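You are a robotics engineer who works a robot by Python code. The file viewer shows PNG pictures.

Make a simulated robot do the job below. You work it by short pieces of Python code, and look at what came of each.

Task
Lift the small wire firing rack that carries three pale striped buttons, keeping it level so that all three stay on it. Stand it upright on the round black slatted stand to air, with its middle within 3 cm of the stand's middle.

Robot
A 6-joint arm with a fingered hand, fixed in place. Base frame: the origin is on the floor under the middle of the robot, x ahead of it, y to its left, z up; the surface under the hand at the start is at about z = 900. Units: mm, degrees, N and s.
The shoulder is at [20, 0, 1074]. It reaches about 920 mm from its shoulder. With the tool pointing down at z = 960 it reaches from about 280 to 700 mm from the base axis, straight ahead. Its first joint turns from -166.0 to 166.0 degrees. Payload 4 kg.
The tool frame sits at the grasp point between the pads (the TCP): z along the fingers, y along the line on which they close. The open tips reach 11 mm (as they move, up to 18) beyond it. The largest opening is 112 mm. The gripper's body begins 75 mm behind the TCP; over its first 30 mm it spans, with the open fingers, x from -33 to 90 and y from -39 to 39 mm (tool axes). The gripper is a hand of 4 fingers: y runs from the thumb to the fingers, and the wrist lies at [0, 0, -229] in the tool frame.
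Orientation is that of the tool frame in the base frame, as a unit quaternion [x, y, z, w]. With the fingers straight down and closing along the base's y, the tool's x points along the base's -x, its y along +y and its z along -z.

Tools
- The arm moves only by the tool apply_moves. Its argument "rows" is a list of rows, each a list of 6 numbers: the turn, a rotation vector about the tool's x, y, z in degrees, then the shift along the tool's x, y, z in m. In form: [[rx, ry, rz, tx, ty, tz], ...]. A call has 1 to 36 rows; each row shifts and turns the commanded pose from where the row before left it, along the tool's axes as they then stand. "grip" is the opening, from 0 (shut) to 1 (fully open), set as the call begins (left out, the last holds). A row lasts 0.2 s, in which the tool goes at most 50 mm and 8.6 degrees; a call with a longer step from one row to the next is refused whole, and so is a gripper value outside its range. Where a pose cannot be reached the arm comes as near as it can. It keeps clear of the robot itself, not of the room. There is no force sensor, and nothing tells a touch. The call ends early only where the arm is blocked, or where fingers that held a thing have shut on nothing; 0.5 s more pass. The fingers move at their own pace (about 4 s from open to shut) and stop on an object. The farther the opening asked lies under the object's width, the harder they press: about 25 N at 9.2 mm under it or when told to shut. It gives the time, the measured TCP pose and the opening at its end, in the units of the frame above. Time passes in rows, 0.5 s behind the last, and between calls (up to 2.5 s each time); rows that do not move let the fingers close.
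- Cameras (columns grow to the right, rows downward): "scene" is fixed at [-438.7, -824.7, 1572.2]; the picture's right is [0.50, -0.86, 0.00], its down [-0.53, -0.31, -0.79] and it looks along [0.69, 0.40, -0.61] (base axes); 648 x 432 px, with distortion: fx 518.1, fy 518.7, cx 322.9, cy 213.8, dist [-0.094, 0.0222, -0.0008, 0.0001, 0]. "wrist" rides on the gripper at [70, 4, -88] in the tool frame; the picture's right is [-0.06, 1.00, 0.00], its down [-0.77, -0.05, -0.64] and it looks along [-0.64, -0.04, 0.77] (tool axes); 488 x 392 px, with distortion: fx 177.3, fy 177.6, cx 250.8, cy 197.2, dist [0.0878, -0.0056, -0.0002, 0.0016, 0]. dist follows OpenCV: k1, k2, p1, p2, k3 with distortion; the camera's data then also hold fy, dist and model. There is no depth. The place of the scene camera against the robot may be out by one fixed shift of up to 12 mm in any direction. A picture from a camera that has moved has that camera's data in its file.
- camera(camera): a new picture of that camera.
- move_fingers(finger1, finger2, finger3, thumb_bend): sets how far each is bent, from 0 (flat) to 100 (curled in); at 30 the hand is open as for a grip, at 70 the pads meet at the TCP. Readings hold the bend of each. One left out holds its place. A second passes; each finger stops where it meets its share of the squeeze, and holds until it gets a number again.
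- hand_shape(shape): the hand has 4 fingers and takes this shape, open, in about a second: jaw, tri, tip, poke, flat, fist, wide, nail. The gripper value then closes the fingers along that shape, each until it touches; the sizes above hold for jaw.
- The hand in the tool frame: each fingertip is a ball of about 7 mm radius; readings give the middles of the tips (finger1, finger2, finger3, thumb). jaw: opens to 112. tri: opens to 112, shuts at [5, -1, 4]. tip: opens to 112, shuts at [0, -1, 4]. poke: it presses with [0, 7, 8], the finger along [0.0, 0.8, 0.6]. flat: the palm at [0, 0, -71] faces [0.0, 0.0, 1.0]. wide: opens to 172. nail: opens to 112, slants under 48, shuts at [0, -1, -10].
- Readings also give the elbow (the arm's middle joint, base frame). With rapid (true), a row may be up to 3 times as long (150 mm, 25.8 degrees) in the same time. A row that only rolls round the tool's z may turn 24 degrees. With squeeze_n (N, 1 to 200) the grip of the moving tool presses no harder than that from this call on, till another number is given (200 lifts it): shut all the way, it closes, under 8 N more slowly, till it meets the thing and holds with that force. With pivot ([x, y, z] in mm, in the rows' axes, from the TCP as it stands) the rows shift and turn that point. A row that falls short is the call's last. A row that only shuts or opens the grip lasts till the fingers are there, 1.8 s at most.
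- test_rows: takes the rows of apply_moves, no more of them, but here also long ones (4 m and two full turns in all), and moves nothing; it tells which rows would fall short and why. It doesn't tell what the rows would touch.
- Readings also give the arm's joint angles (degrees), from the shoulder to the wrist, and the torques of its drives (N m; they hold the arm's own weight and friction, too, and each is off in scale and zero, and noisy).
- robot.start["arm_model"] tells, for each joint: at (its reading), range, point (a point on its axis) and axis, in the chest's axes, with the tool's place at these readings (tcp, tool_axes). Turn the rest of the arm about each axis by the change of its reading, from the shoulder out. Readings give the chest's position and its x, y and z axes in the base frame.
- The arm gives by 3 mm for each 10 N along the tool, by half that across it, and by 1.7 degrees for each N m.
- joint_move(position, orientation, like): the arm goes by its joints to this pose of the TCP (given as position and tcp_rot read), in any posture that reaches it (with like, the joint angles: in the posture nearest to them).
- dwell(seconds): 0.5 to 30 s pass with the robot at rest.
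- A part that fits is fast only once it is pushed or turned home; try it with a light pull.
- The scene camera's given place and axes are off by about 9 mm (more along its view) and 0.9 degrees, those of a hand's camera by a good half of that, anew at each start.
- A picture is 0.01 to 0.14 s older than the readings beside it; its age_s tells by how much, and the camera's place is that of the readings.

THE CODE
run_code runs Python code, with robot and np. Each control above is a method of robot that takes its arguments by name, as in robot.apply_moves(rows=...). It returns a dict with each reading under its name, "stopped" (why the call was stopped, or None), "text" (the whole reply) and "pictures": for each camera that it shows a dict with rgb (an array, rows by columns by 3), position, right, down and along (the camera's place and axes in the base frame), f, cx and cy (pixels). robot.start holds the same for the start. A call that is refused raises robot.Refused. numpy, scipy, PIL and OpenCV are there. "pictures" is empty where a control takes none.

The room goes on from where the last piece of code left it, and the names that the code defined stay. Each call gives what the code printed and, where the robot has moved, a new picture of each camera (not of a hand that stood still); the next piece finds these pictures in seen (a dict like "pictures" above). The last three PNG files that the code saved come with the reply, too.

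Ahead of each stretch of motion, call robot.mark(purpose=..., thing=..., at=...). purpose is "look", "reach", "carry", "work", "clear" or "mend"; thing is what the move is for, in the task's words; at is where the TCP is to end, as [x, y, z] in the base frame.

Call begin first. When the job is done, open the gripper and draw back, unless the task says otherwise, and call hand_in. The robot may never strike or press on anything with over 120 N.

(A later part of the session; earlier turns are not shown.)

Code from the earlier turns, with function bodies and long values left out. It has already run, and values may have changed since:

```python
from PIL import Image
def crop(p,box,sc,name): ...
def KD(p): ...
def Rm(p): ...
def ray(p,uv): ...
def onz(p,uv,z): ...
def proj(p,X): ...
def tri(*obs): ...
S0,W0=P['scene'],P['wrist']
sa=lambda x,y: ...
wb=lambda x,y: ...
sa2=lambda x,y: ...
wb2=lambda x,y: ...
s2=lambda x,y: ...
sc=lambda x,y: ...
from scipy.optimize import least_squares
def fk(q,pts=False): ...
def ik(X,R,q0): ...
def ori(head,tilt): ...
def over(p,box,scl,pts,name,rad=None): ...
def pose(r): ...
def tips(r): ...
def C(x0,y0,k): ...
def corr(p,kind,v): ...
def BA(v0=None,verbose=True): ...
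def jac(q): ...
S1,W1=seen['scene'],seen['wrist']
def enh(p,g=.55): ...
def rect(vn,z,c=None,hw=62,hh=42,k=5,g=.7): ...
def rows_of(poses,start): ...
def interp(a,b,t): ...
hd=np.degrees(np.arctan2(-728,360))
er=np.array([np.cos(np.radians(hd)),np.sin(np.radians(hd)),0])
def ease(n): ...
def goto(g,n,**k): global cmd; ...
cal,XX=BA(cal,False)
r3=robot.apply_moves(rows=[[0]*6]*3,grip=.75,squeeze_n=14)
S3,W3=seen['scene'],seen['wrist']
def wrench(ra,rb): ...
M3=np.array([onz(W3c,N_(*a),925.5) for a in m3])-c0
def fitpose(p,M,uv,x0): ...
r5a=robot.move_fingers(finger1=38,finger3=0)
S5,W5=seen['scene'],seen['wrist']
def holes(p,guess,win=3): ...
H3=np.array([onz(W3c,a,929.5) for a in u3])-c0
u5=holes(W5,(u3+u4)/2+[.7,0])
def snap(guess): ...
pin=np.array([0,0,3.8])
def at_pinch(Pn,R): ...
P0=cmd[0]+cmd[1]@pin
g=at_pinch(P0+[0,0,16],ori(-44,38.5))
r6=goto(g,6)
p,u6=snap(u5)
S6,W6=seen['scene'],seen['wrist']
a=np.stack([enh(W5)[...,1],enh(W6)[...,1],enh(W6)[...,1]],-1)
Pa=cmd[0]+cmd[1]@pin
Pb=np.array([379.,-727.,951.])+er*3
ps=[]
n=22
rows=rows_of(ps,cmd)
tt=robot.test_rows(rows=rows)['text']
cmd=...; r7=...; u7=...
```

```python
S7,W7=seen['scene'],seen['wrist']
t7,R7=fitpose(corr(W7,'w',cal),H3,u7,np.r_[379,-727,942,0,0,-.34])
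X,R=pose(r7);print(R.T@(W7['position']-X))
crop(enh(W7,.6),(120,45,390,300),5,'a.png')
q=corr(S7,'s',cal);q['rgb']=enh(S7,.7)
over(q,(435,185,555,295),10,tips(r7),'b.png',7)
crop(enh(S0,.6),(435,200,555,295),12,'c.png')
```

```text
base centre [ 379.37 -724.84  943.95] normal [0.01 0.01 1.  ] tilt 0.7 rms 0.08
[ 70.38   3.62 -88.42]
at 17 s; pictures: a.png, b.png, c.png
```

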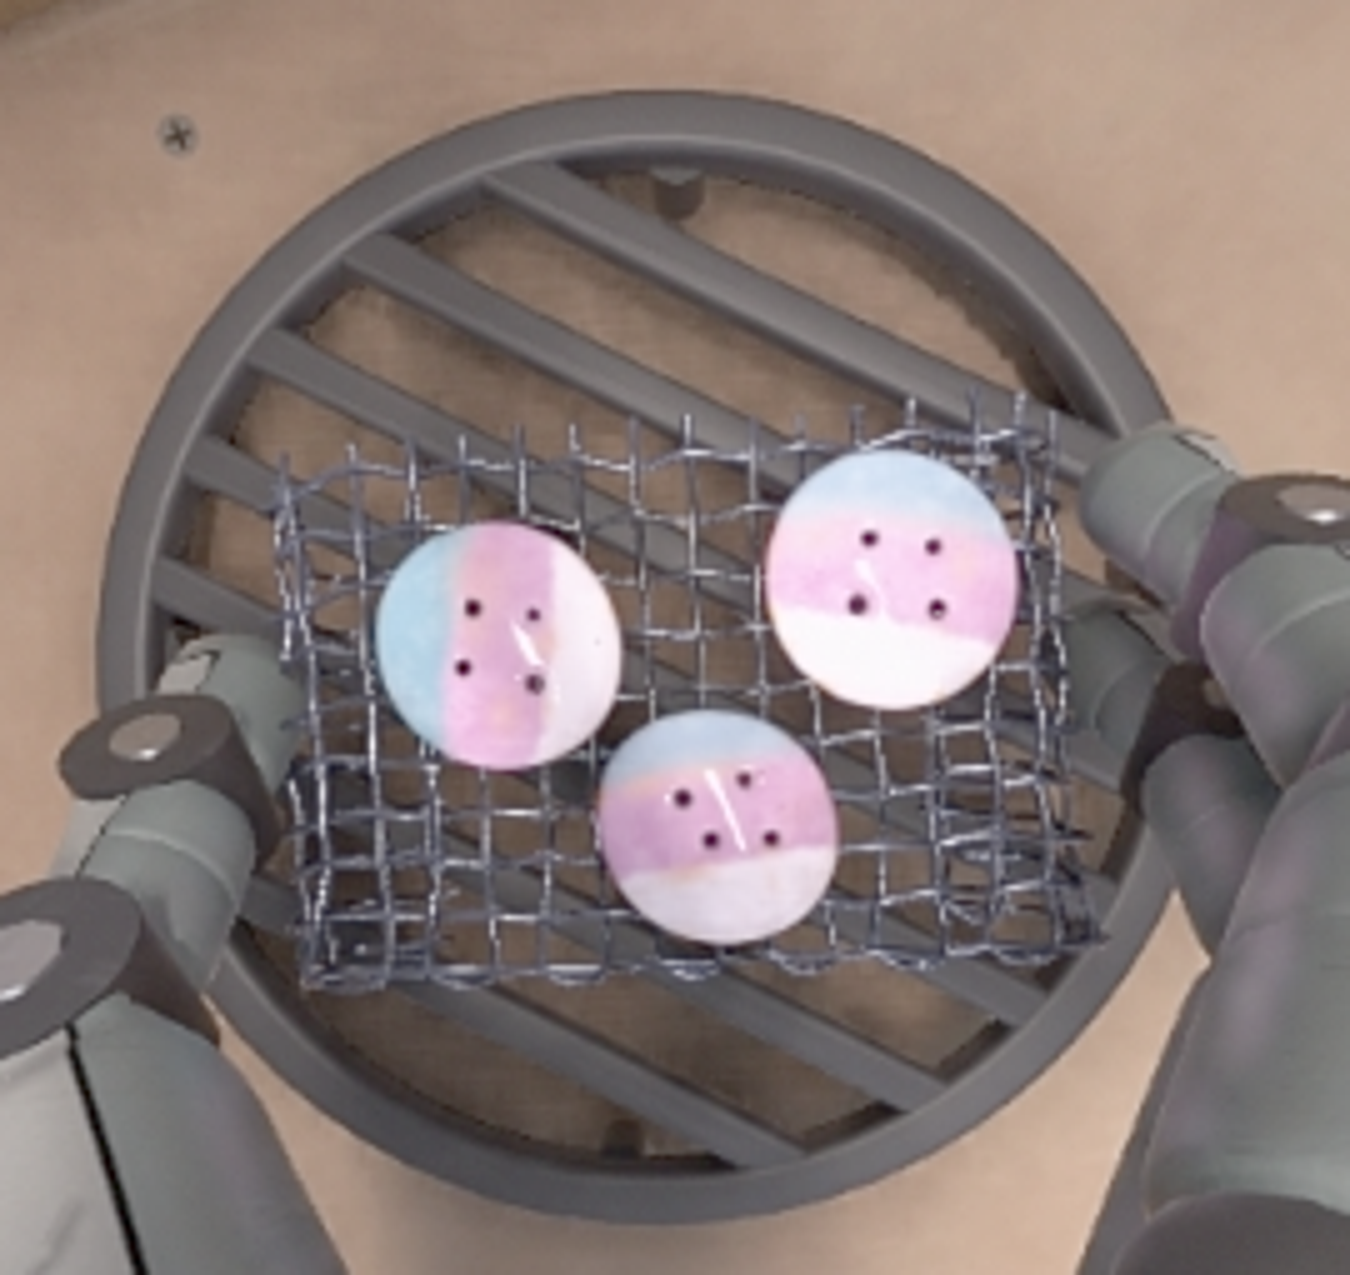

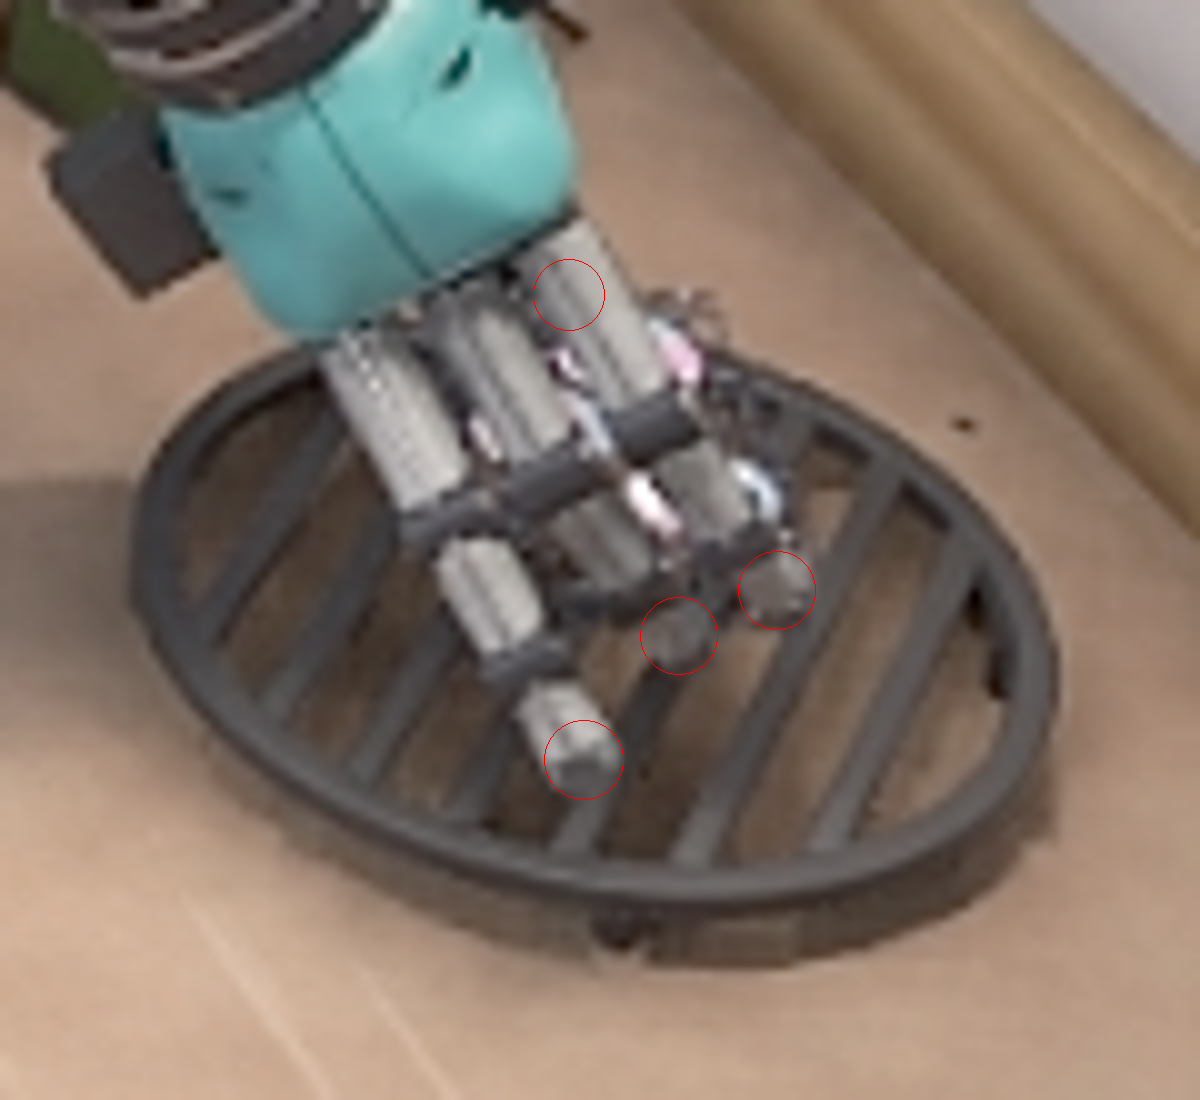

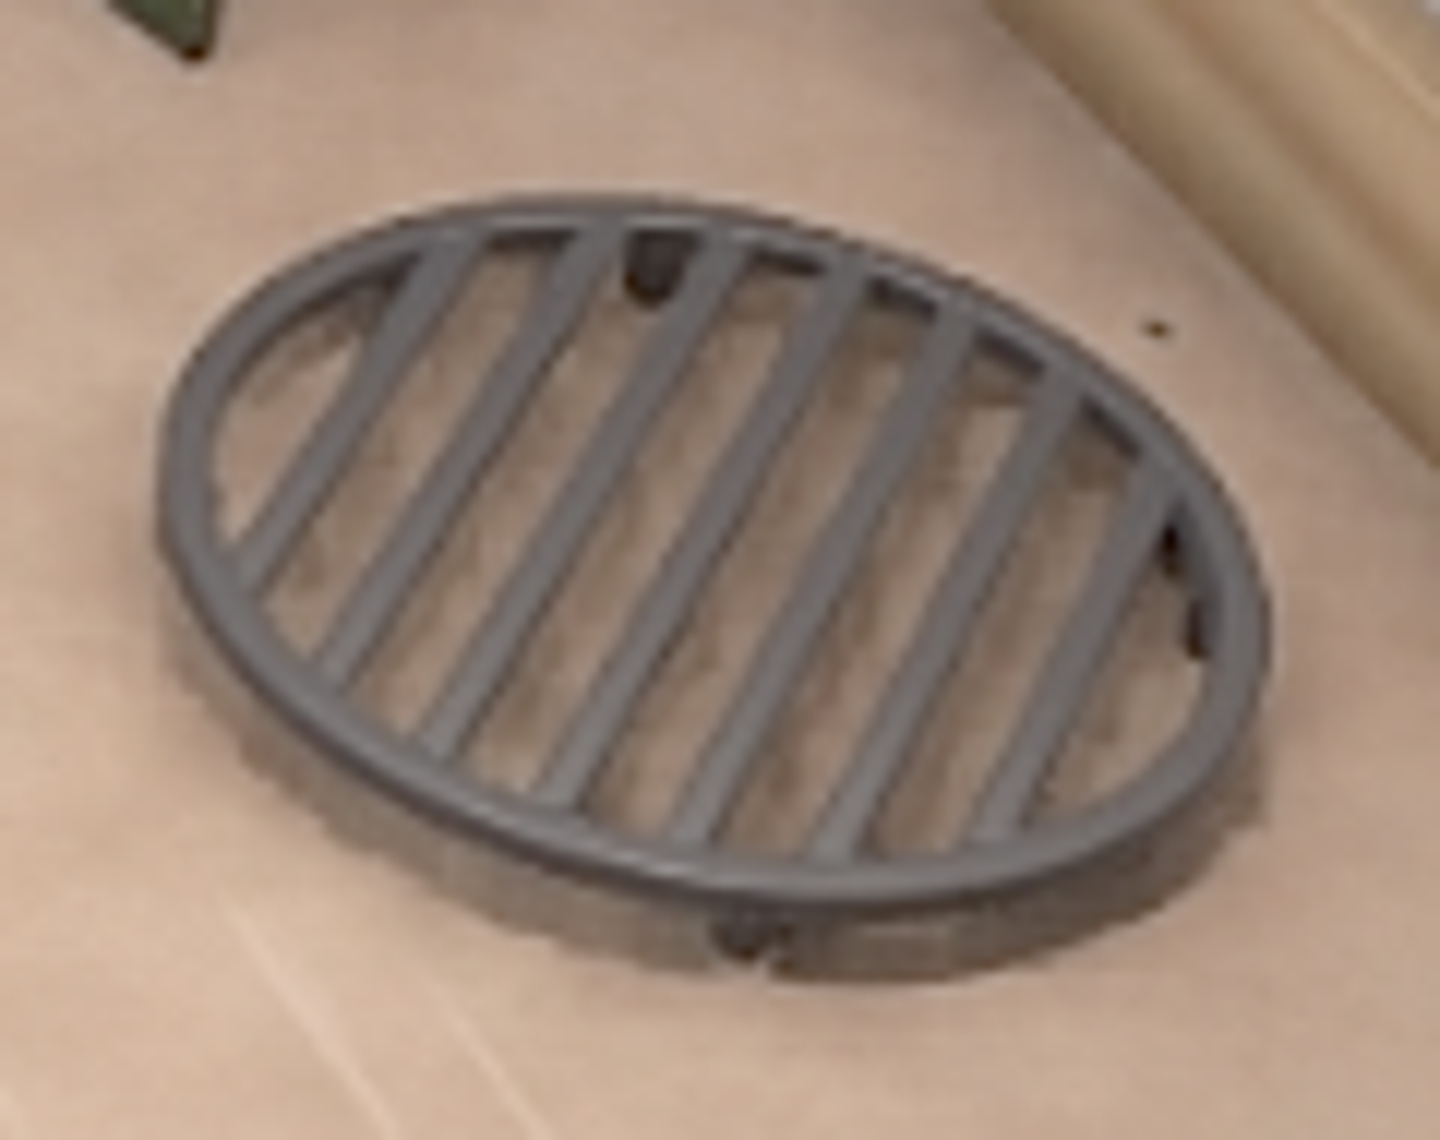

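```python
O_=C(120,45,5);Q_=C(435,200,12)
Sc=corr(S0,'s',cal);W7c=corr(W7,'w',cal)
for a,b in [((520,172),(1162,470)),((368,246),(1062,375)),((267,345),(958,308)),((203,457),(848,263)),((162,578),(724,238)),((775,1160),(245,585)),((928,1100),(330,675)),((1030,1010),(432,752)),((178,134),(1156,327))]:
    print(tri((W7c,O_(*a)),(Sc,Q_(*b))))
rim=[(670,89),(400,150),(215,320),(110,560),(98,660),(260,1072),(430,1185),(650,1225),(900,1172),(1100,1015),(1170,910),(1150,385),(1000,205),(850,120)]
def circ(pts):
    pts=np.array(pts)[:,:2];r=least_squares(lambda v:np.linalg.norm(pts-v[:2],axis=1)-v[2],[380,-728,85]);return r.x,r.fun.std()
for z in(914,917,920):print(circ([onz(W7c,O_(*a),z) for a in rim]))
print(tips(r7))
```

```text
(array([ 435. , -790.6,  917.7]), [np.float64(0.1), np.float64(0.1)])
(array([ 451.9, -770.5,  918.5]), [np.float64(0.6), np.float64(0.6)])
(array([ 460.7, -750.5,  919.2]), [np.float64(0.5), np.float64(0.5)])
(array([ 463.7, -730.7,  919.3]), [np.float64(0.5), np.float64(0.5)])
(array([ 464.8, -709.8,  915.9]), [np.float64(1.0), np.float64(1.0)])
(array([ 335. , -664.5,  915.5]), [np.float64(0.4), np.float64(0.4)])
(array([ 317.6, -684.3,  917.7]), [np.float64(0.0), np.float64(0.0)])
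(array([ 308.7, -704. ,  916.8]), [np.float64(0.1), np.float64(0.1)])
(array([ 497.7, -780.1,  900.9]), [np.float64(0.0), np.float64(0.0)])
(array([ 386.2 , -727.27,   91.  ]), np.float64(0.6081009290624418))
(array([ 386.  , -727.19,   89.16]), np.float64(0.5957606508128206))
(array([ 385.79, -727.11,   87.31]), np.float64(0.583420372563167))
[[ 341.87 -764.77  962.62]
 [ 335.02 -750.67  951.16]
 [ 291.65 -744.48  951.9 ]
 [ 428.01 -704.55  951.91]]
at 17 s; pictures: none, as the robot has not moved
```

```python
Xd=np.r_[cmd[0][:2]+[5.5,-1.5],929.3]
robot.mark(purpose="carry",thing="small wire firing rack with three buttons",at=Xd.round(1).tolist())
r8=goto((Xd,cmd[1]),7)
p,u8=snap(u7);print(u8-u7)
fitpose(corr(p,'w',cal),H3,u8,np.r_[385,-727,918,0,0,-.34])
print(wrench(r7,r8),tips(r8))
crop(enh(p,.6),(90,30,420,320),4,'a.png')
```

```text
t: 19.1
position: [385.1, -728.0, 929.2]
tcp_rot: [0.802, -0.497, 0.282, 0.173]
opening: 90.8
shape: fingers
bend: [38.0, 38.0, 1.0, 38.0]
fingertips: [[19.1, 51.1, 4.8], [-0.3, 51.0, 4.0], [-19.2, 87.1, -12.1], [0.0, -52.8, 3.6]]
joint angles: [63.4, 69.0, 0.0, 41.4, -0.1, 30.9, 90.2]
joint torques: [-0.38, -28.31, -0.58, -8.15, -0.03, -0.49, 0.03]
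elbow: [190.8, -335.9, 1180.0]
joints allow a turn about the tool's z of: [80.0, -260.0]
chest position: [0.3, 0.6, 1074.8]
chest axes: [[1.0, 0.0, 0.0], [0.0, 1.0, 0.0], [0.0, 0.0, 1.0]]
None taken
base centre [ 128.31 -930.32  929.01] normal [-0.16 -0.19  0.97] tilt 14.2 rms 15.02
[[-0.11  0.1 ]
 [-0.01  0.11]
 [-0.04  0.14]
 [-0.03  0.13]
 [ 0.18  0.19]
 [ 0.18  0.08]
 [ 0.09  0.33]
 [ 0.19  0.23]
 [ 0.13  0.06]
 [ 0.08  0.02]
 [ 0.11  0.04]
 [ 0.21  0.06]]
base centre [ 385.28 -726.3   917.92] normal [ 0.01 -0.    1.  ] tilt 0.5 rms 0.08
[-0.76  1.83  1.27] [[ 347.33 -766.83  937.24]
 [ 340.47 -752.76  925.74]
 [ 297.09 -746.65  926.41]
 [ 433.37 -706.46  926.54]]
at 19 s; pictures: scene, wrist, a.png
```

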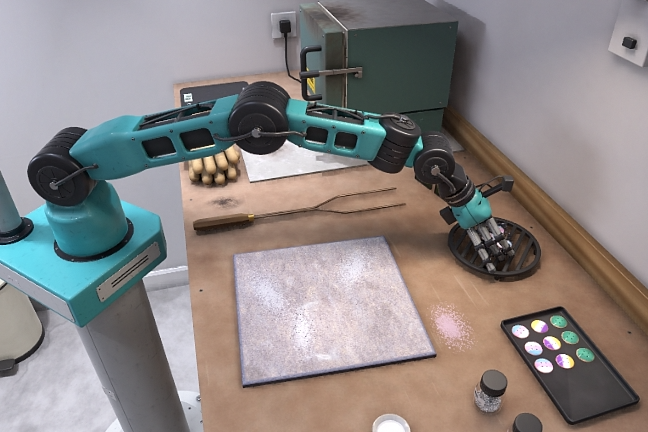

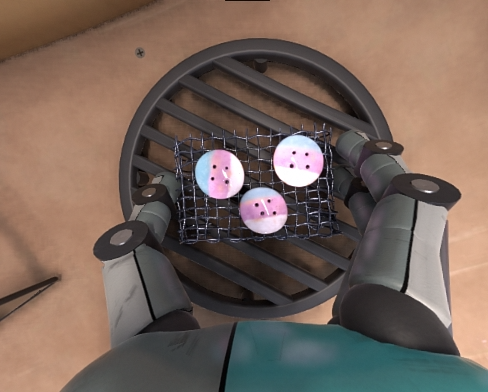

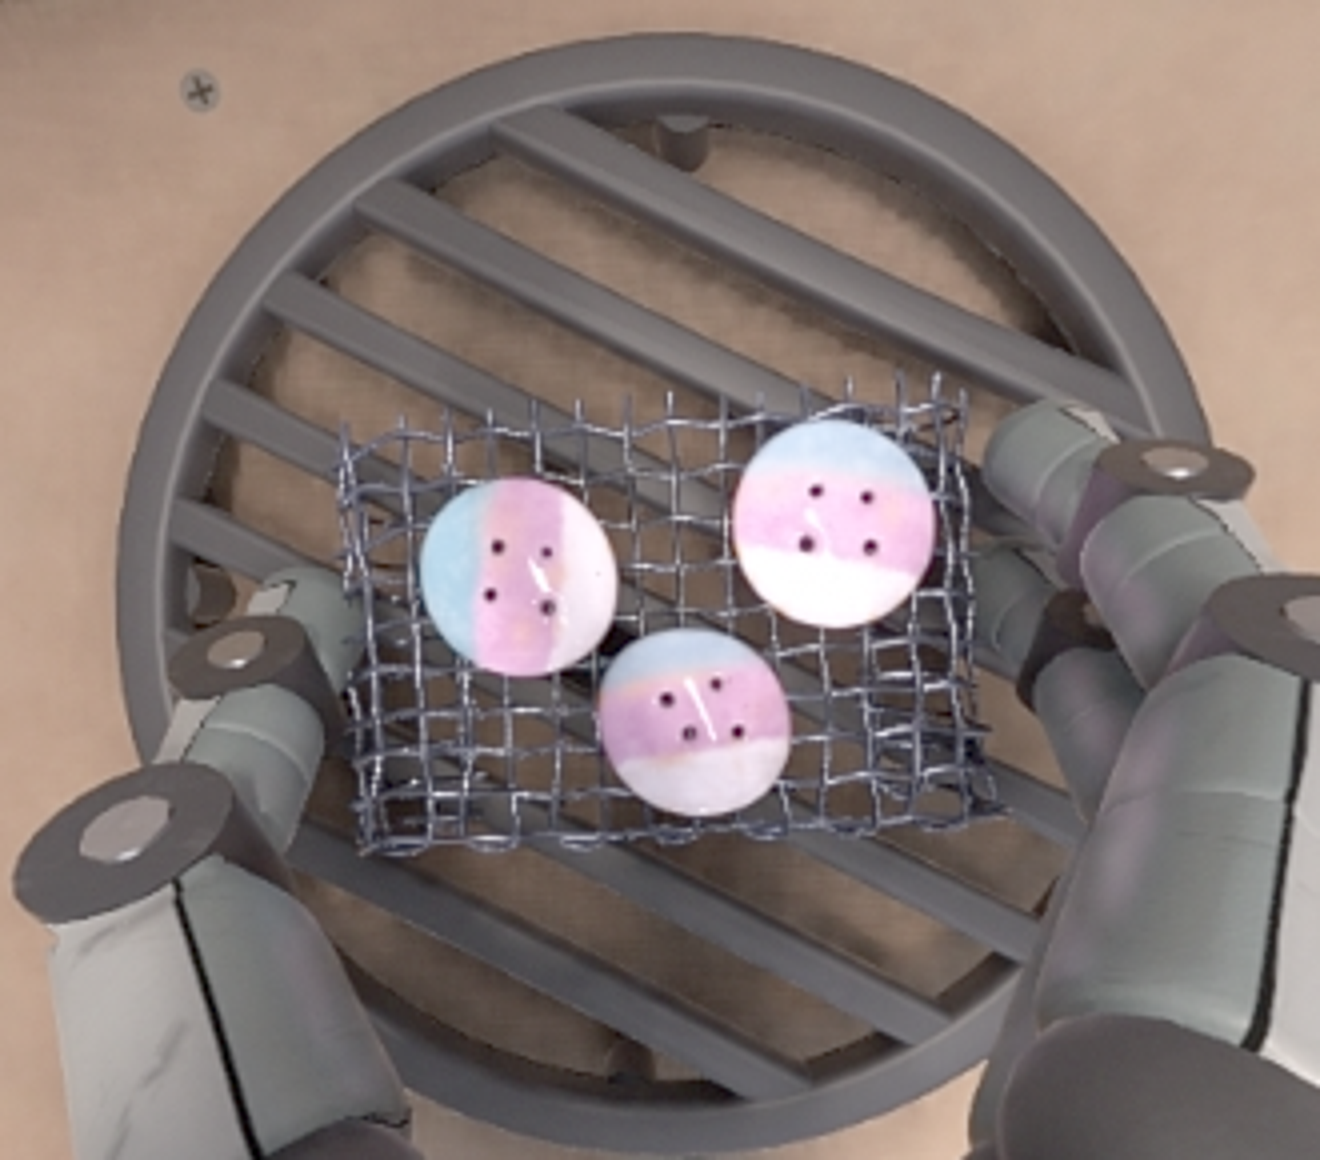

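```python
W8=seen['wrist'];W8c=corr(W8,'w',cal);U_=C(90,30,4)
for a,b,c in [((528,116),(520,172),(1162,470)),((378,193),(368,246),(1062,375)),((283,287),(267,345),(958,308)),((217,398),(203,457),(848,263)),((182,518),(162,578),(724,238)),((775,1092),(775,1160),(245,585)),((948,1034),(928,1100),(330,675)),((200,90),(178,134),(1156,327))]:
    print(tri((W8c,U_(*a)),(Sc,Q_(*c)))[0],tri((W8c,U_(*a)),(W7c,O_(*b)))[0])
```

```text
[ 436.1 -790.6  917.1] [ 434.9 -789.8  919.2]
[ 453.  -770.3  917.8] [ 451.7 -770.2  920.2]
[ 460.5 -750.6  919.5] [ 458.6 -750.3  923.1]
[ 464.8 -730.7  918.6] [ 459.2 -730.8  926.9]
[ 465.5 -709.8  915.3] [ 463.8 -711.1  917.9]
[ 336.3 -664.   914.6] [ 334.1 -661.5  910.4]
[ 316.8 -685.   918.1] [ 318.7 -685.9  921.1]
[ 498.4 -780.1  900.5] [ 496.4 -779.4  902.7]
at 19 s; pictures: none, as the robot has not moved
```

```python
Xc=Xd+np.array([0,0,125])-er*75
robot.mark(purpose="clear",thing="small wire firing rack",at=Xc.round(1).tolist())
r9=robot.move_fingers(finger1=30,finger2=30,thumb_bend=30);print(r9['text'])
p=robot.camera(camera='wrist')['pictures']['wrist'];u9=holes(p,u8);print(u9-u8)
fitpose(corr(p,'w',cal),H3,u9,np.r_[385,-727,918,0,0,-.34])
```

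```text
t: 20.4
position: [384.1, -728.9, 930.7]
tcp_rot: [0.801, -0.498, 0.285, 0.172]
opening: 95.8
shape: fingers
bend: [34.0, 35.0, 0.0, 31.0]
fingertips: [[19.7, 57.1, 5.9], [-0.3, 55.7, 5.5], [-19.0, 86.9, -10.5], [0.0, -52.7, 6.4]]
joint angles: [63.5, 68.9, 0.0, 41.4, -0.4, 30.9, 90.4]
joint torques: [-0.89, -25.41, -0.71, -6.81, 0.01, -0.1, -0.15]
elbow: [188.3, -336.9, 1178.3]
chest position: [0.3, 0.7, 1074.8]
chest axes: [[1.0, 0.0, 0.0], [0.0, 1.0, -0.0001], [0.0, 0.0001, 1.0]]
code24:7: RuntimeWarning: invalid value encountered in scalar divide
  out.append((x+(w*xx).sum()/w.sum(),y+(w*yy).sum()/w.sum()))
[[  nan   nan]
 [  nan   nan]
 [  nan   nan]
 [ 4.91 -4.11]
 [ 3.72 -4.24]
 [ 3.62 -4.16]
 [ 3.58 -4.49]
 [ 3.31 -4.36]
 [ 4.34 -3.67]
 [ 4.05 -3.52]
 [ 4.06 -3.78]
 [ 3.85 -3.81]]
Traceback (most recent call last):
  File "code33", line 5, in <module>
    fitpose(corr(p,'w',cal),H3,u9,np.r_[385,-727,918,0,0,-.34])
    ~~~~~~~^^^^^^^^^^^^^^^^^^^^^^^^^^^^^^^^^^^^^^^^^^^^^^^^^^^^
  File "code22", line 11, in fitpose
    r=least_squares(f,x0,x_scale=[1,1,1,.02,.02,.02]);R=Ro.from_rotvec(r.x[3:]).as_matrix()
ValueError: Residuals are not finite in the initial point.
at 20 s; pictures: scene, wrist
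```

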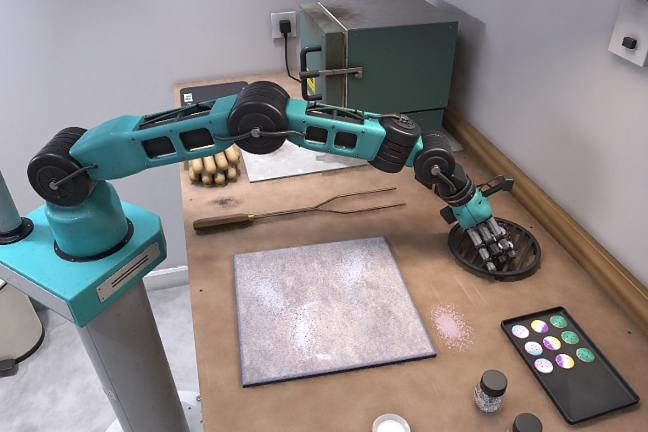

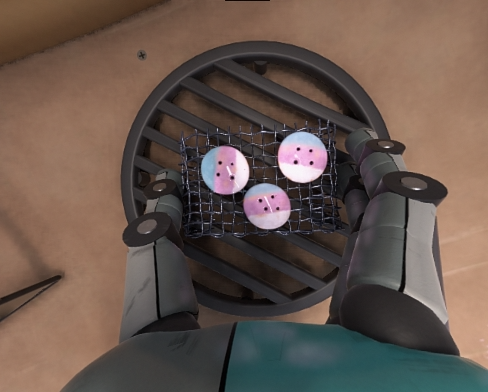

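```python
S9,W9=seen['scene'],seen['wrist']
u9=holes(W9,u8+[4.3,-4]);print(u9-u8)
fitpose(corr(W9,'w',cal),H3,u9,np.r_[385,-727,918,0,0,-.34])
print(wrench(r8,r9),tips(r9))
crop(enh(W9,.6),(90,30,420,320),4,'a.png')
crop(enh(S9,.7),(435,185,555,295),10,'b.png')
```

```text
[[ 5.57 -3.98]
 [ 5.43 -3.99]
 [ 5.61 -4.1 ]
 [ 5.34 -4.1 ]
 [ 3.72 -4.23]
 [ 3.61 -4.16]
 [ 3.58 -4.49]
 [ 3.32 -4.36]
 [ 4.34 -3.67]
 [ 4.05 -3.53]
 [ 4.08 -3.79]
 [ 3.86 -3.82]]
base centre [ 381.63 -730.7   917.24] normal [0.05 0.02 1.  ] tilt 3.1 rms 0.13
[-0.96  0.69  3.73] [[ 341.39 -771.39  938.  ]
 [ 335.69 -756.56  925.77]
 [ 296.8  -748.41  926.23]
 [ 433.12 -709.02  926.16]]
at 20 s; pictures: a.png, b.png
```

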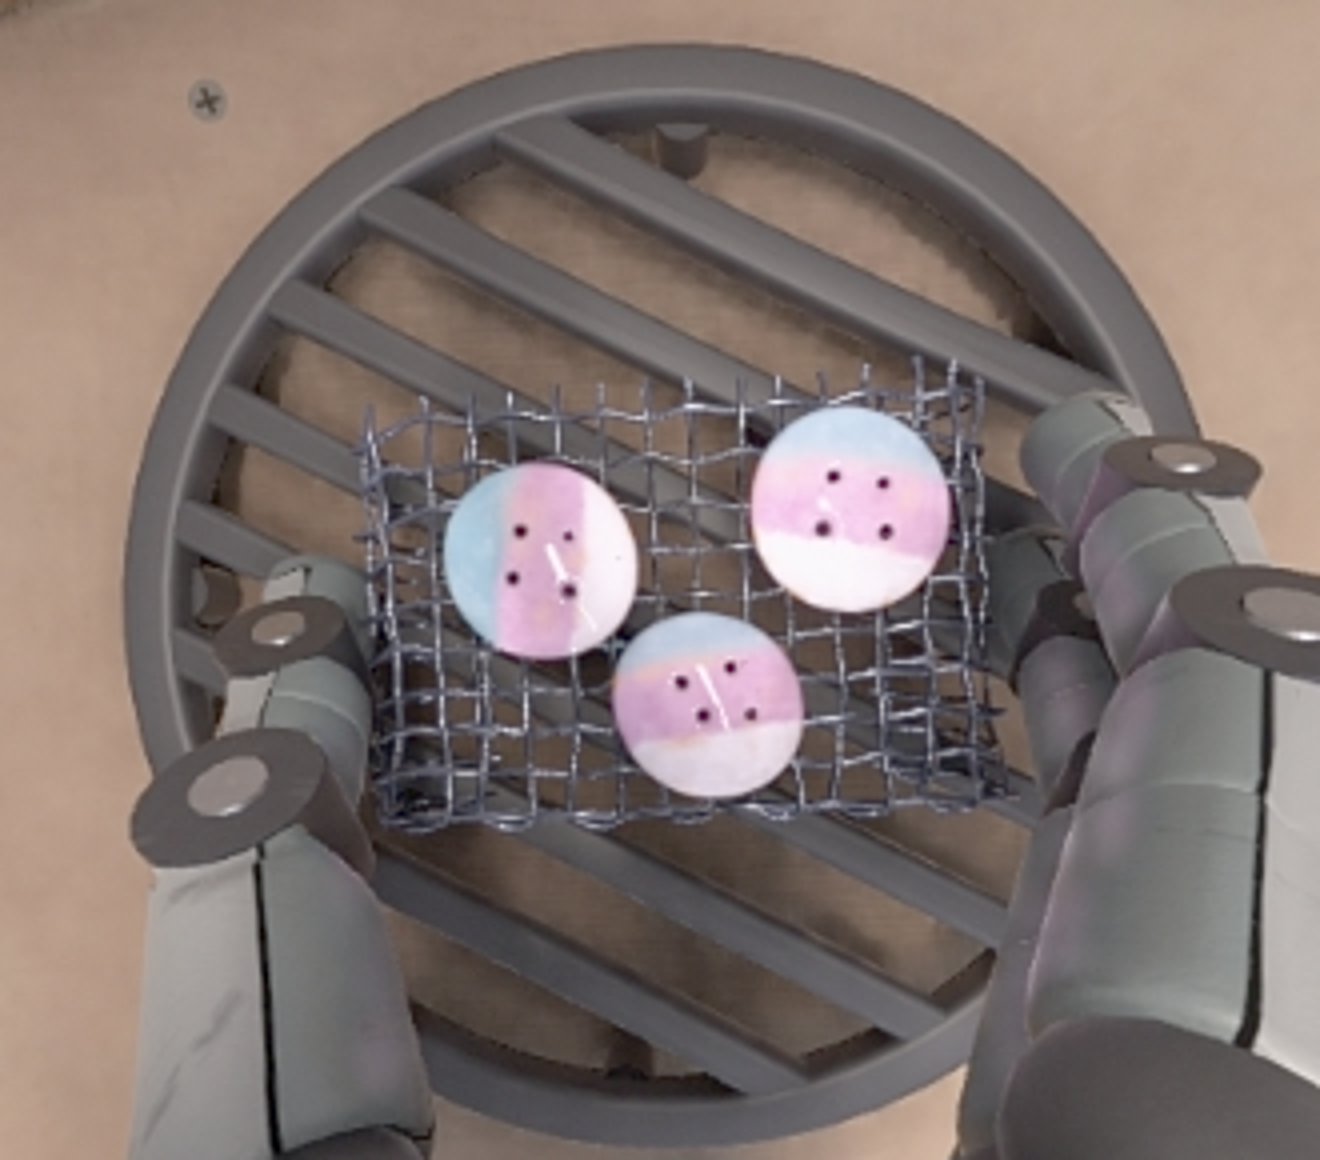

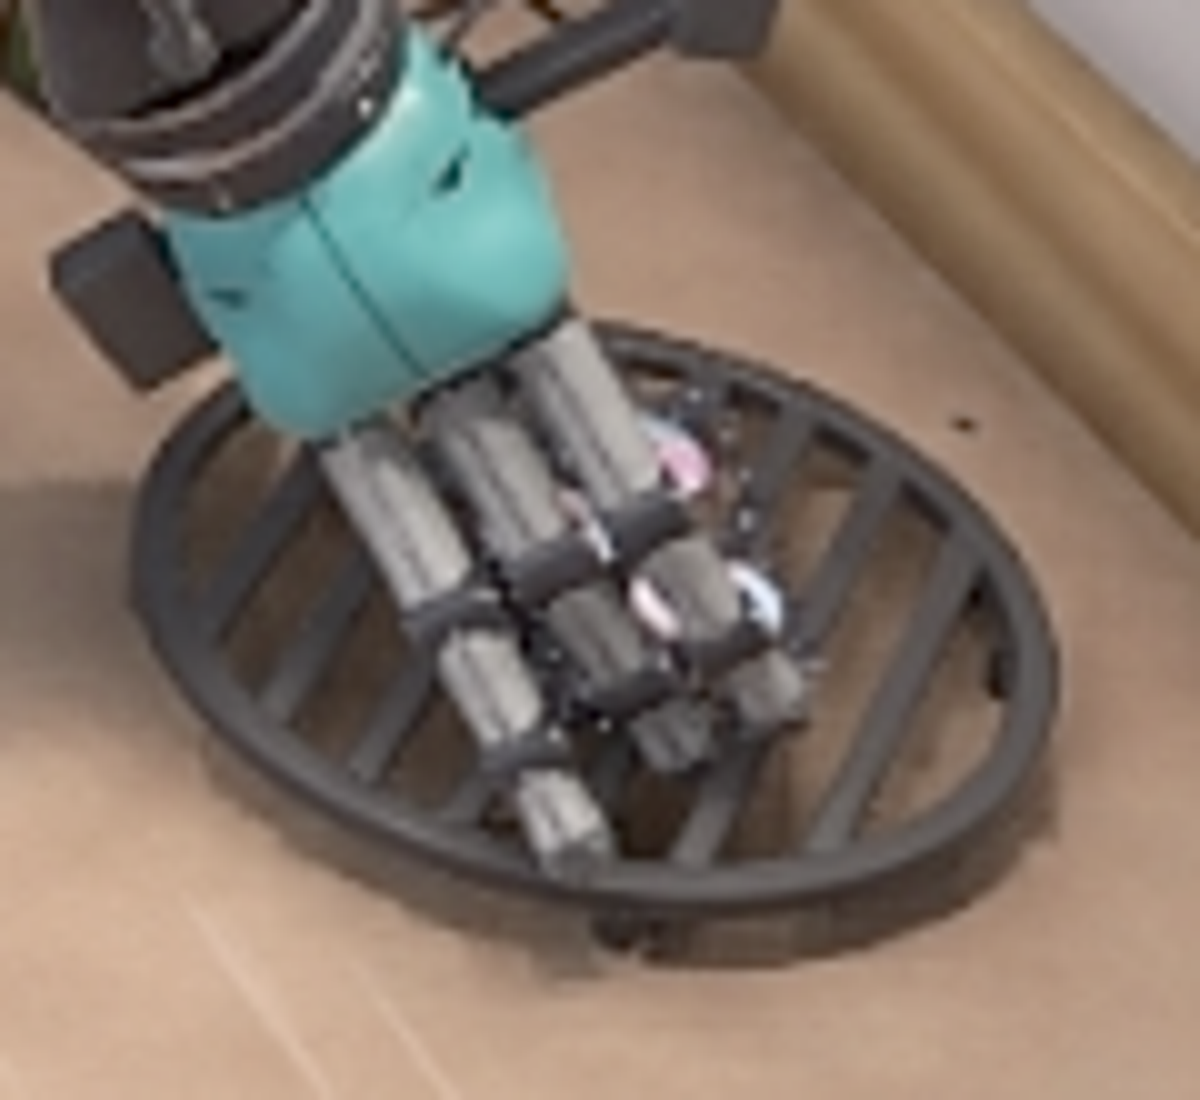

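```python
r10=goto((Xd+[0,0,4],cmd[1]),4)
p=robot.camera(camera='wrist')['pictures']['wrist'];crop(enh(p,.6),(90,30,420,320),4,'a.png')
print(wrench(r7,r10))
```

```text
t: 21.6
position: [385.7, -729.1, 932.5]
tcp_rot: [0.802, -0.497, 0.282, 0.173]
opening: 112.7
shape: fingers
bend: [30.0, 30.0, 0.0, 31.0]
fingertips: [[19.6, 62.3, 3.6], [0.0, 62.4, 4.1], [-19.0, 86.9, -10.5], [-0.3, -64.4, 2.1]]
joint angles: [63.4, 69.0, 0.0, 40.6, -0.1, 31.7, 90.2]
joint torques: [-0.76, -29.43, -0.91, -7.93, 0.12, -0.55, -0.01]
elbow: [188.4, -337.2, 1181.4]
joints allow a turn about the tool's z of: [80.0, -260.0]
chest position: [0.3, 0.6, 1074.8]
chest axes: [[1.0, 0.0, 0.0], [0.0, 1.0, 0.0], [0.0, 0.0, 1.0]]
[ 0.19 -0.88 -0.49]
at 22 s; pictures: scene, wrist, a.png
```

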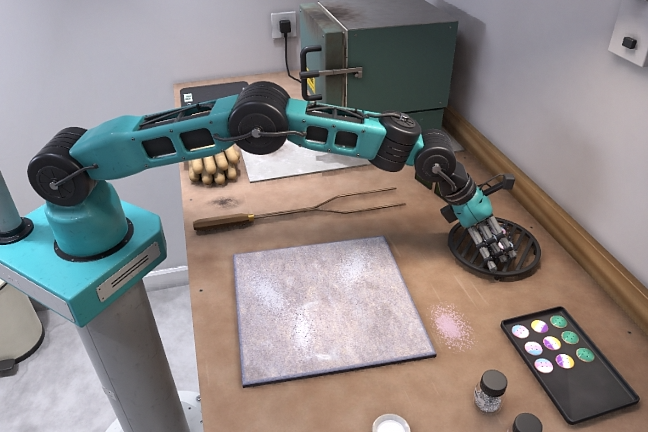

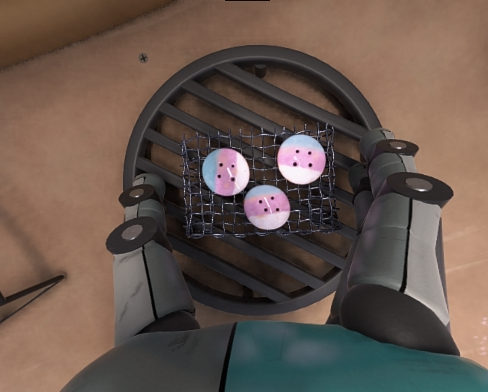

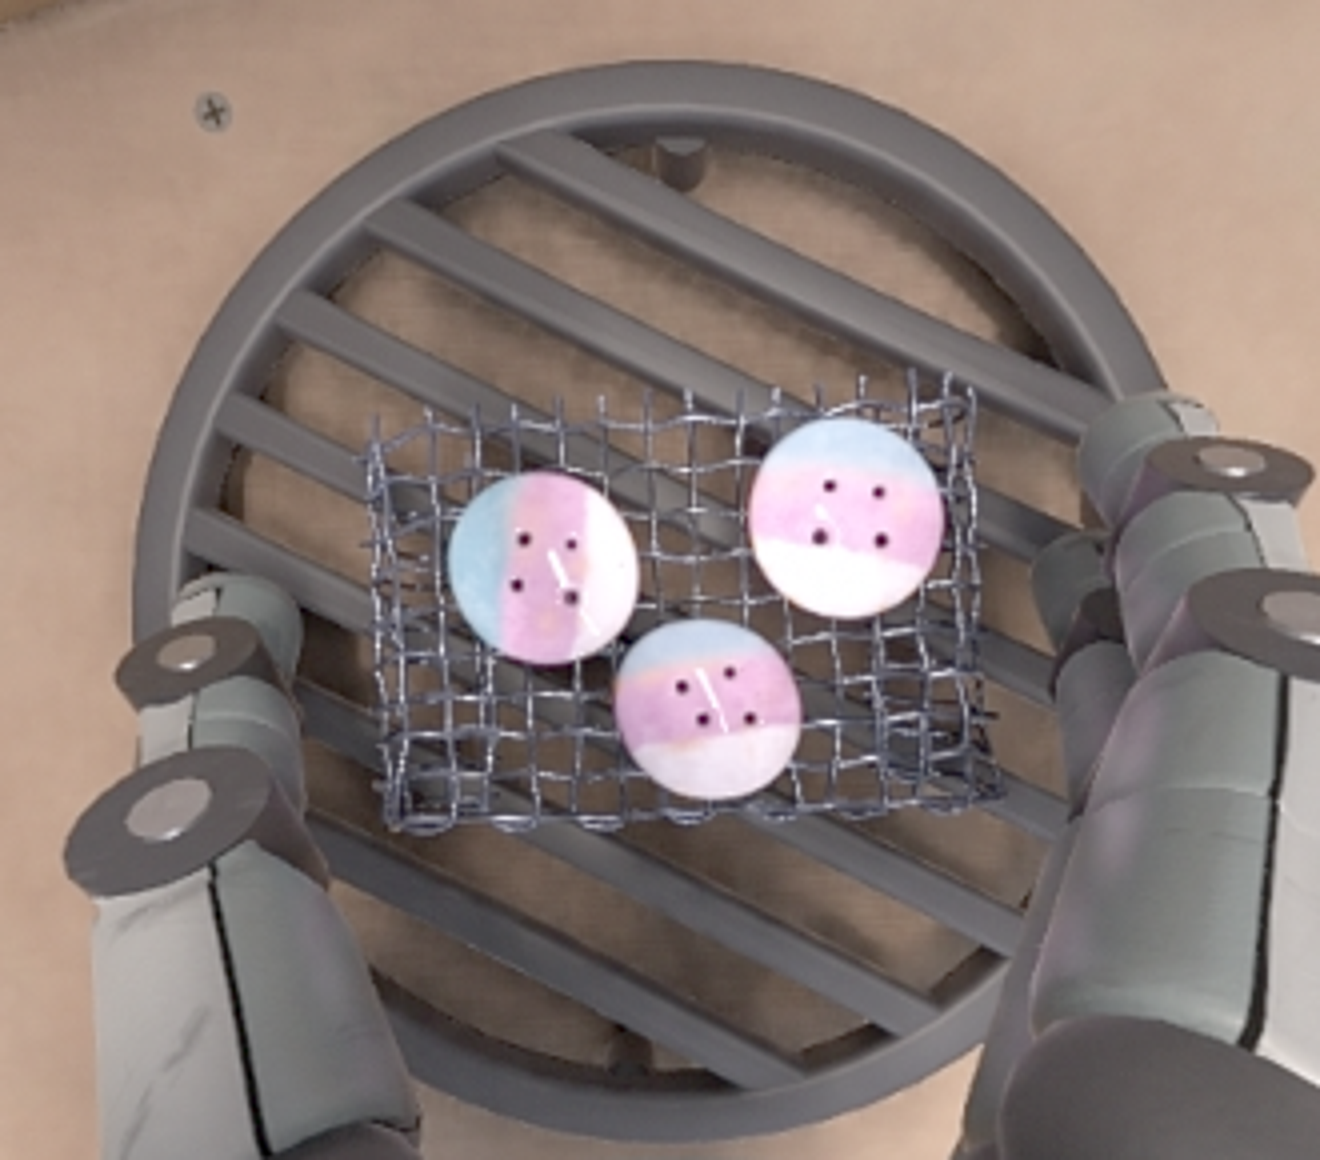

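```python
W10=seen['wrist'];W10c=corr(W10,'w',cal)
u10=holes(W10,u9+[0,1.7]);t10,_=fitpose(W10c,H3,u10,np.r_[385,-727,918,0,0,-.34])
cc,e=circ([onz(W10c,U_(*a),917) for a in [(670,59),(400,124),(225,290),(140,520),(134,600),(430,1100),(650,1141),(900,1088),(1160,380),(1020,200),(850,92)]]);print(cc,e,'offset',np.linalg.norm(cc[:2]-t10[:2]))
robot.mark(purpose="clear",thing="small wire firing rack",at=Xc.round(1).tolist())
r11=goto((Xc,cmd[1]),8)
ps_=robot.camera(camera='scene')['pictures']['scene'];crop(enh(ps_,.7),(435,200,555,295),10,'a.png')
Image.fromarray(np.stack([S1['rgb'][...,1],ps_['rgb'][...,1],ps_['rgb'][...,1]],-1)).resize((1296,864)).save('b.png')
```

```text
base centre [ 381.46 -731.71  917.04] normal [0.06 0.02 1.  ] tilt 3.5 rms 0.12
[ 386.13 -728.92   88.59] 0.7685463482160102 offset 5.431111877758627
t: 23.5
position: [352.8, -662.4, 1054.4]
tcp_rot: [0.802, -0.497, 0.282, 0.173]
opening: 112.6
shape: fingers
bend: [30.0, 30.0, 0.0, 31.0]
fingertips: [[19.6, 62.3, 3.6], [0.4, 62.2, 5.1], [-19.0, 86.9, -10.5], [-0.3, -64.4, 2.1]]
joint angles: [63.3, 46.0, 0.0, 67.1, 0.0, 28.1, 90.3]
joint torques: [-1.17, -24.15, -0.95, -8.15, 0.13, -0.5, -0.04]
elbow: [155.3, -271.5, 1315.5]
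joints allow a turn about the tool's z of: [80.0, -260.0]
chest position: [0.3, 0.6, 1074.8]
chest axes: [[1.0, 0.0, 0.0], [0.0, 1.0, 0.0], [0.0, 0.0, 1.0]]
at 24 s; pictures: scene, wrist, a.png, b.png
```

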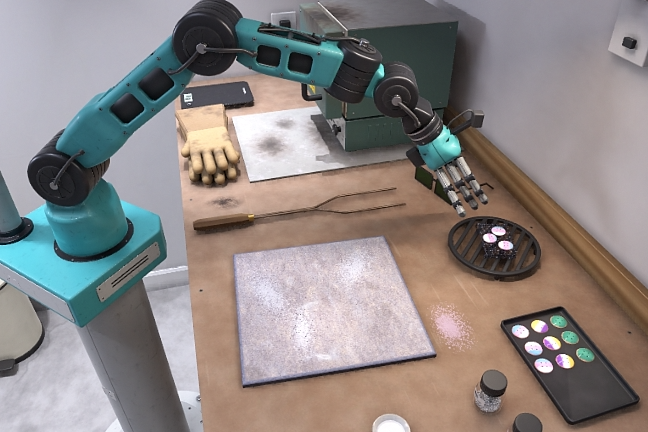

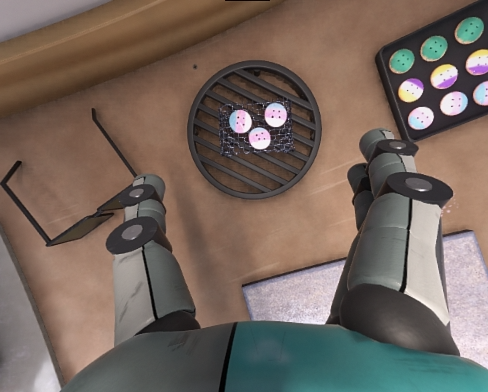

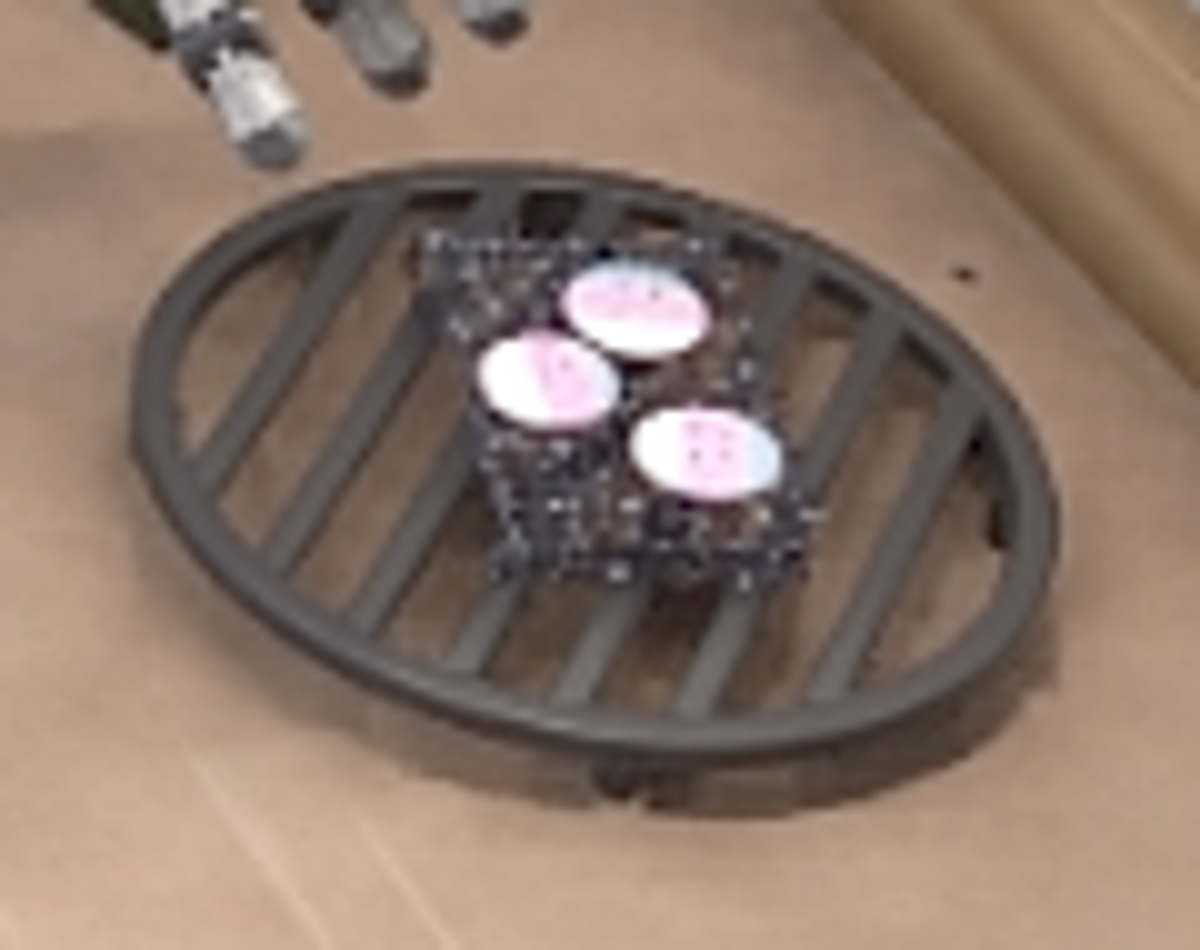

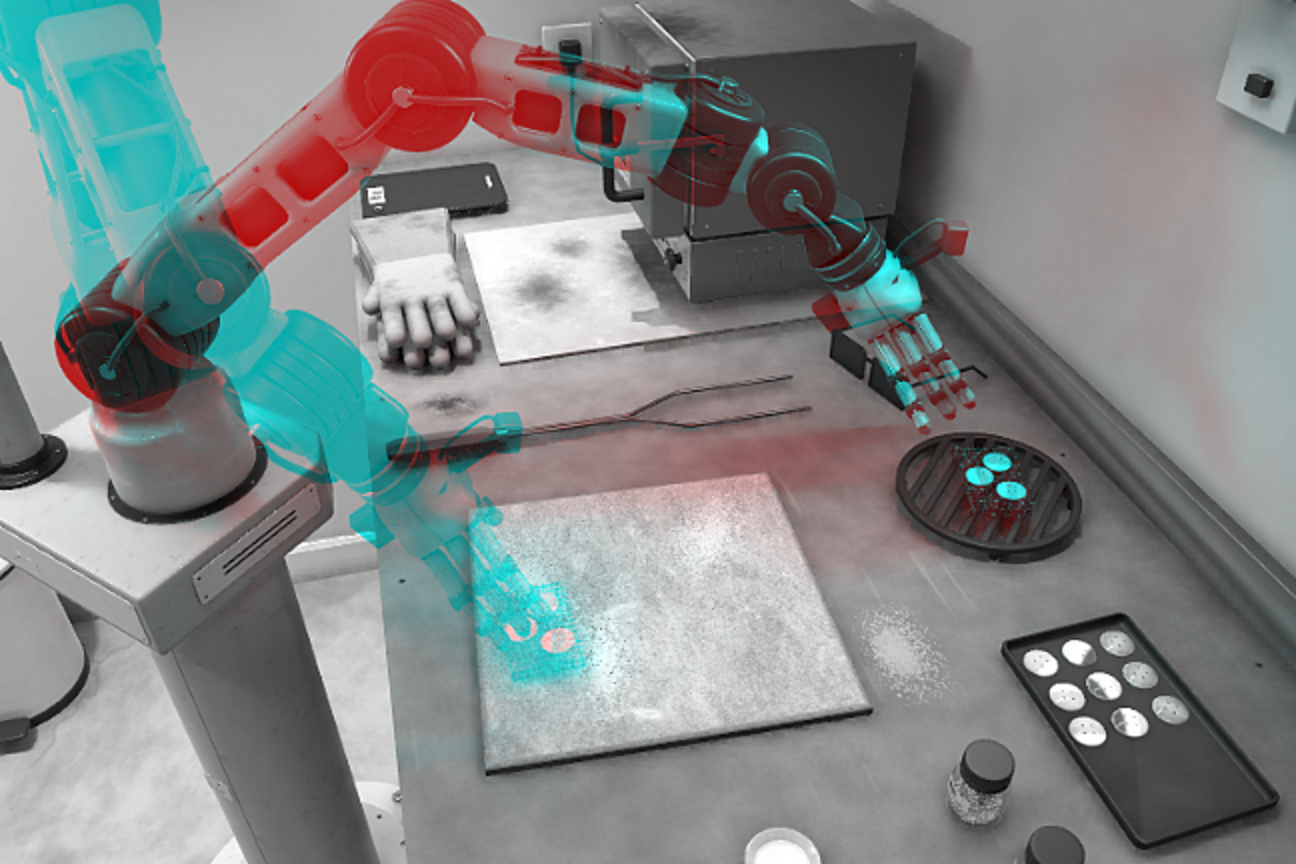

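```python
m10=[(429,409),(475,399),(514,404),(559,397),(602,397),(648,391),(690,391),(741,392),(777,389),(818,385),(862,377),(912,371),(949,372),(376,412)]
ids=list(range(14))+[14,15,16,17,18,19,20]
m10+=[(514,832),(602,830),(691,820),(770,818),(860,813),(945,810),(1006,794)]
fitpose(W10c,M3[ids],np.array([U_(*a) for a in m10]),np.r_[385,-727,918,0,0,-.34])
V_=C(435,200,10)
for a,b in [((543,568),(636,310)),((708,710),(548,381)),((846,518),(706,452))]: print(tri((W10c,U_(*a)),(Sc,V_(*b))))
crop(enh(seen['wrist'],.6),(180,50,330,205),8,'a.png')
```

```text
base centre [ 382.76 -731.85  918.  ] normal [-0.02  0.01  1.  ] tilt 1.2 rms 0.43
(array([ 402. , -729. ,  937.2]), [np.float64(1.0), np.float64(1.0)])
(array([ 372.2, -719.8,  936.7]), [np.float64(1.2), np.float64(1.2)])
(array([ 365.6, -752.1,  937.4]), [np.float64(1.2), np.float64(1.2)])
at 24 s; pictures: a.png
```

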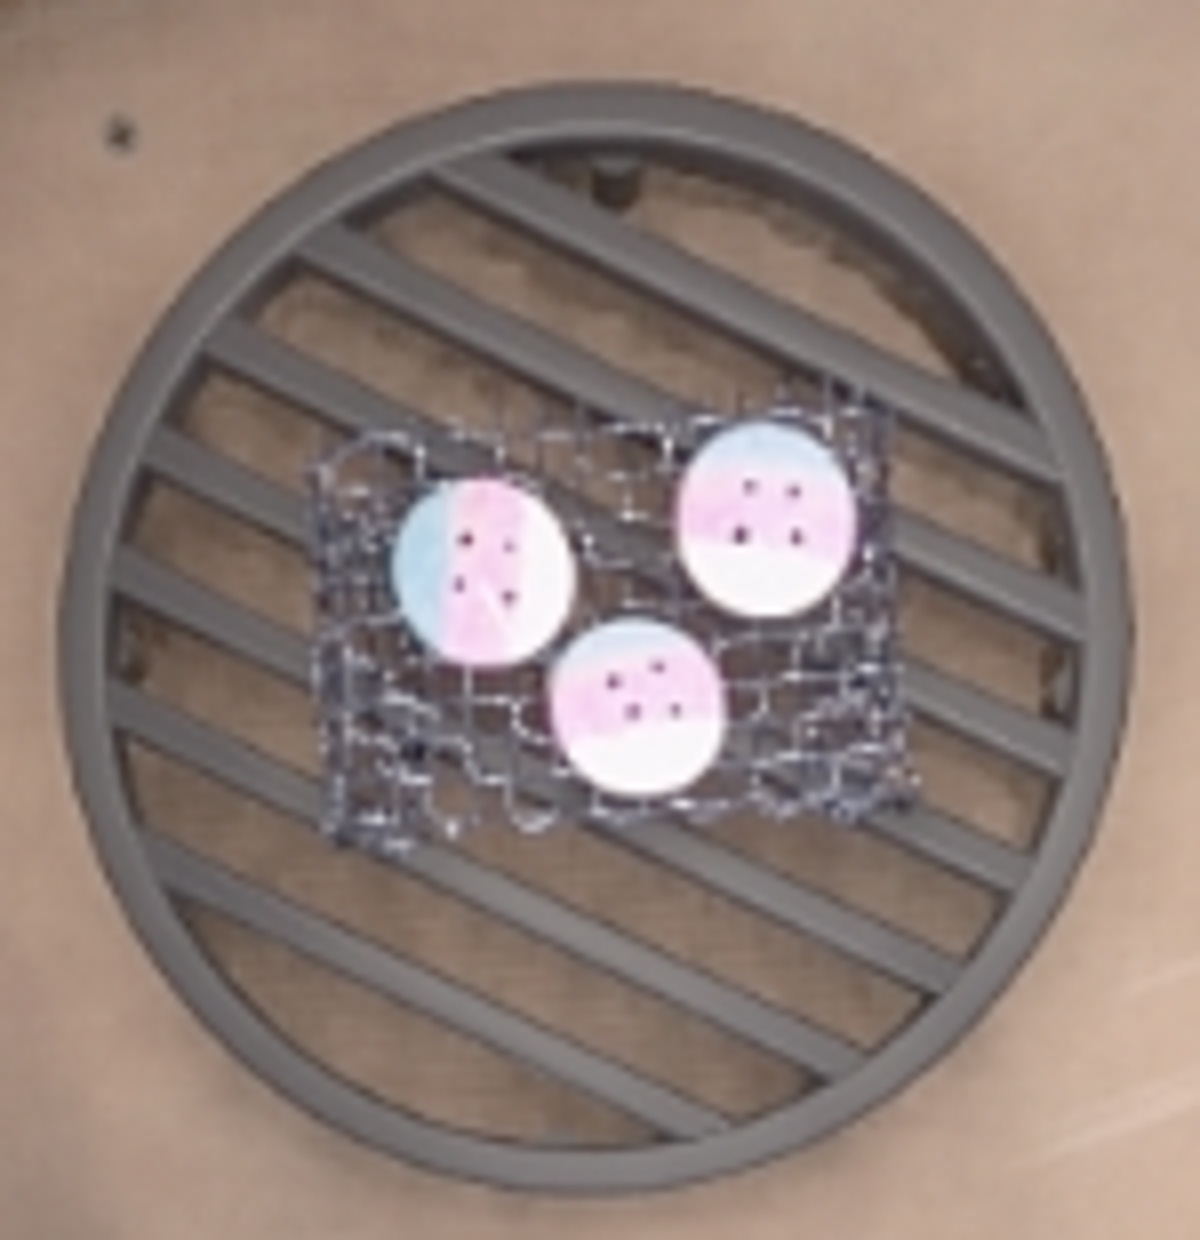

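Request:
hand_in()

```text
Handed in.
```

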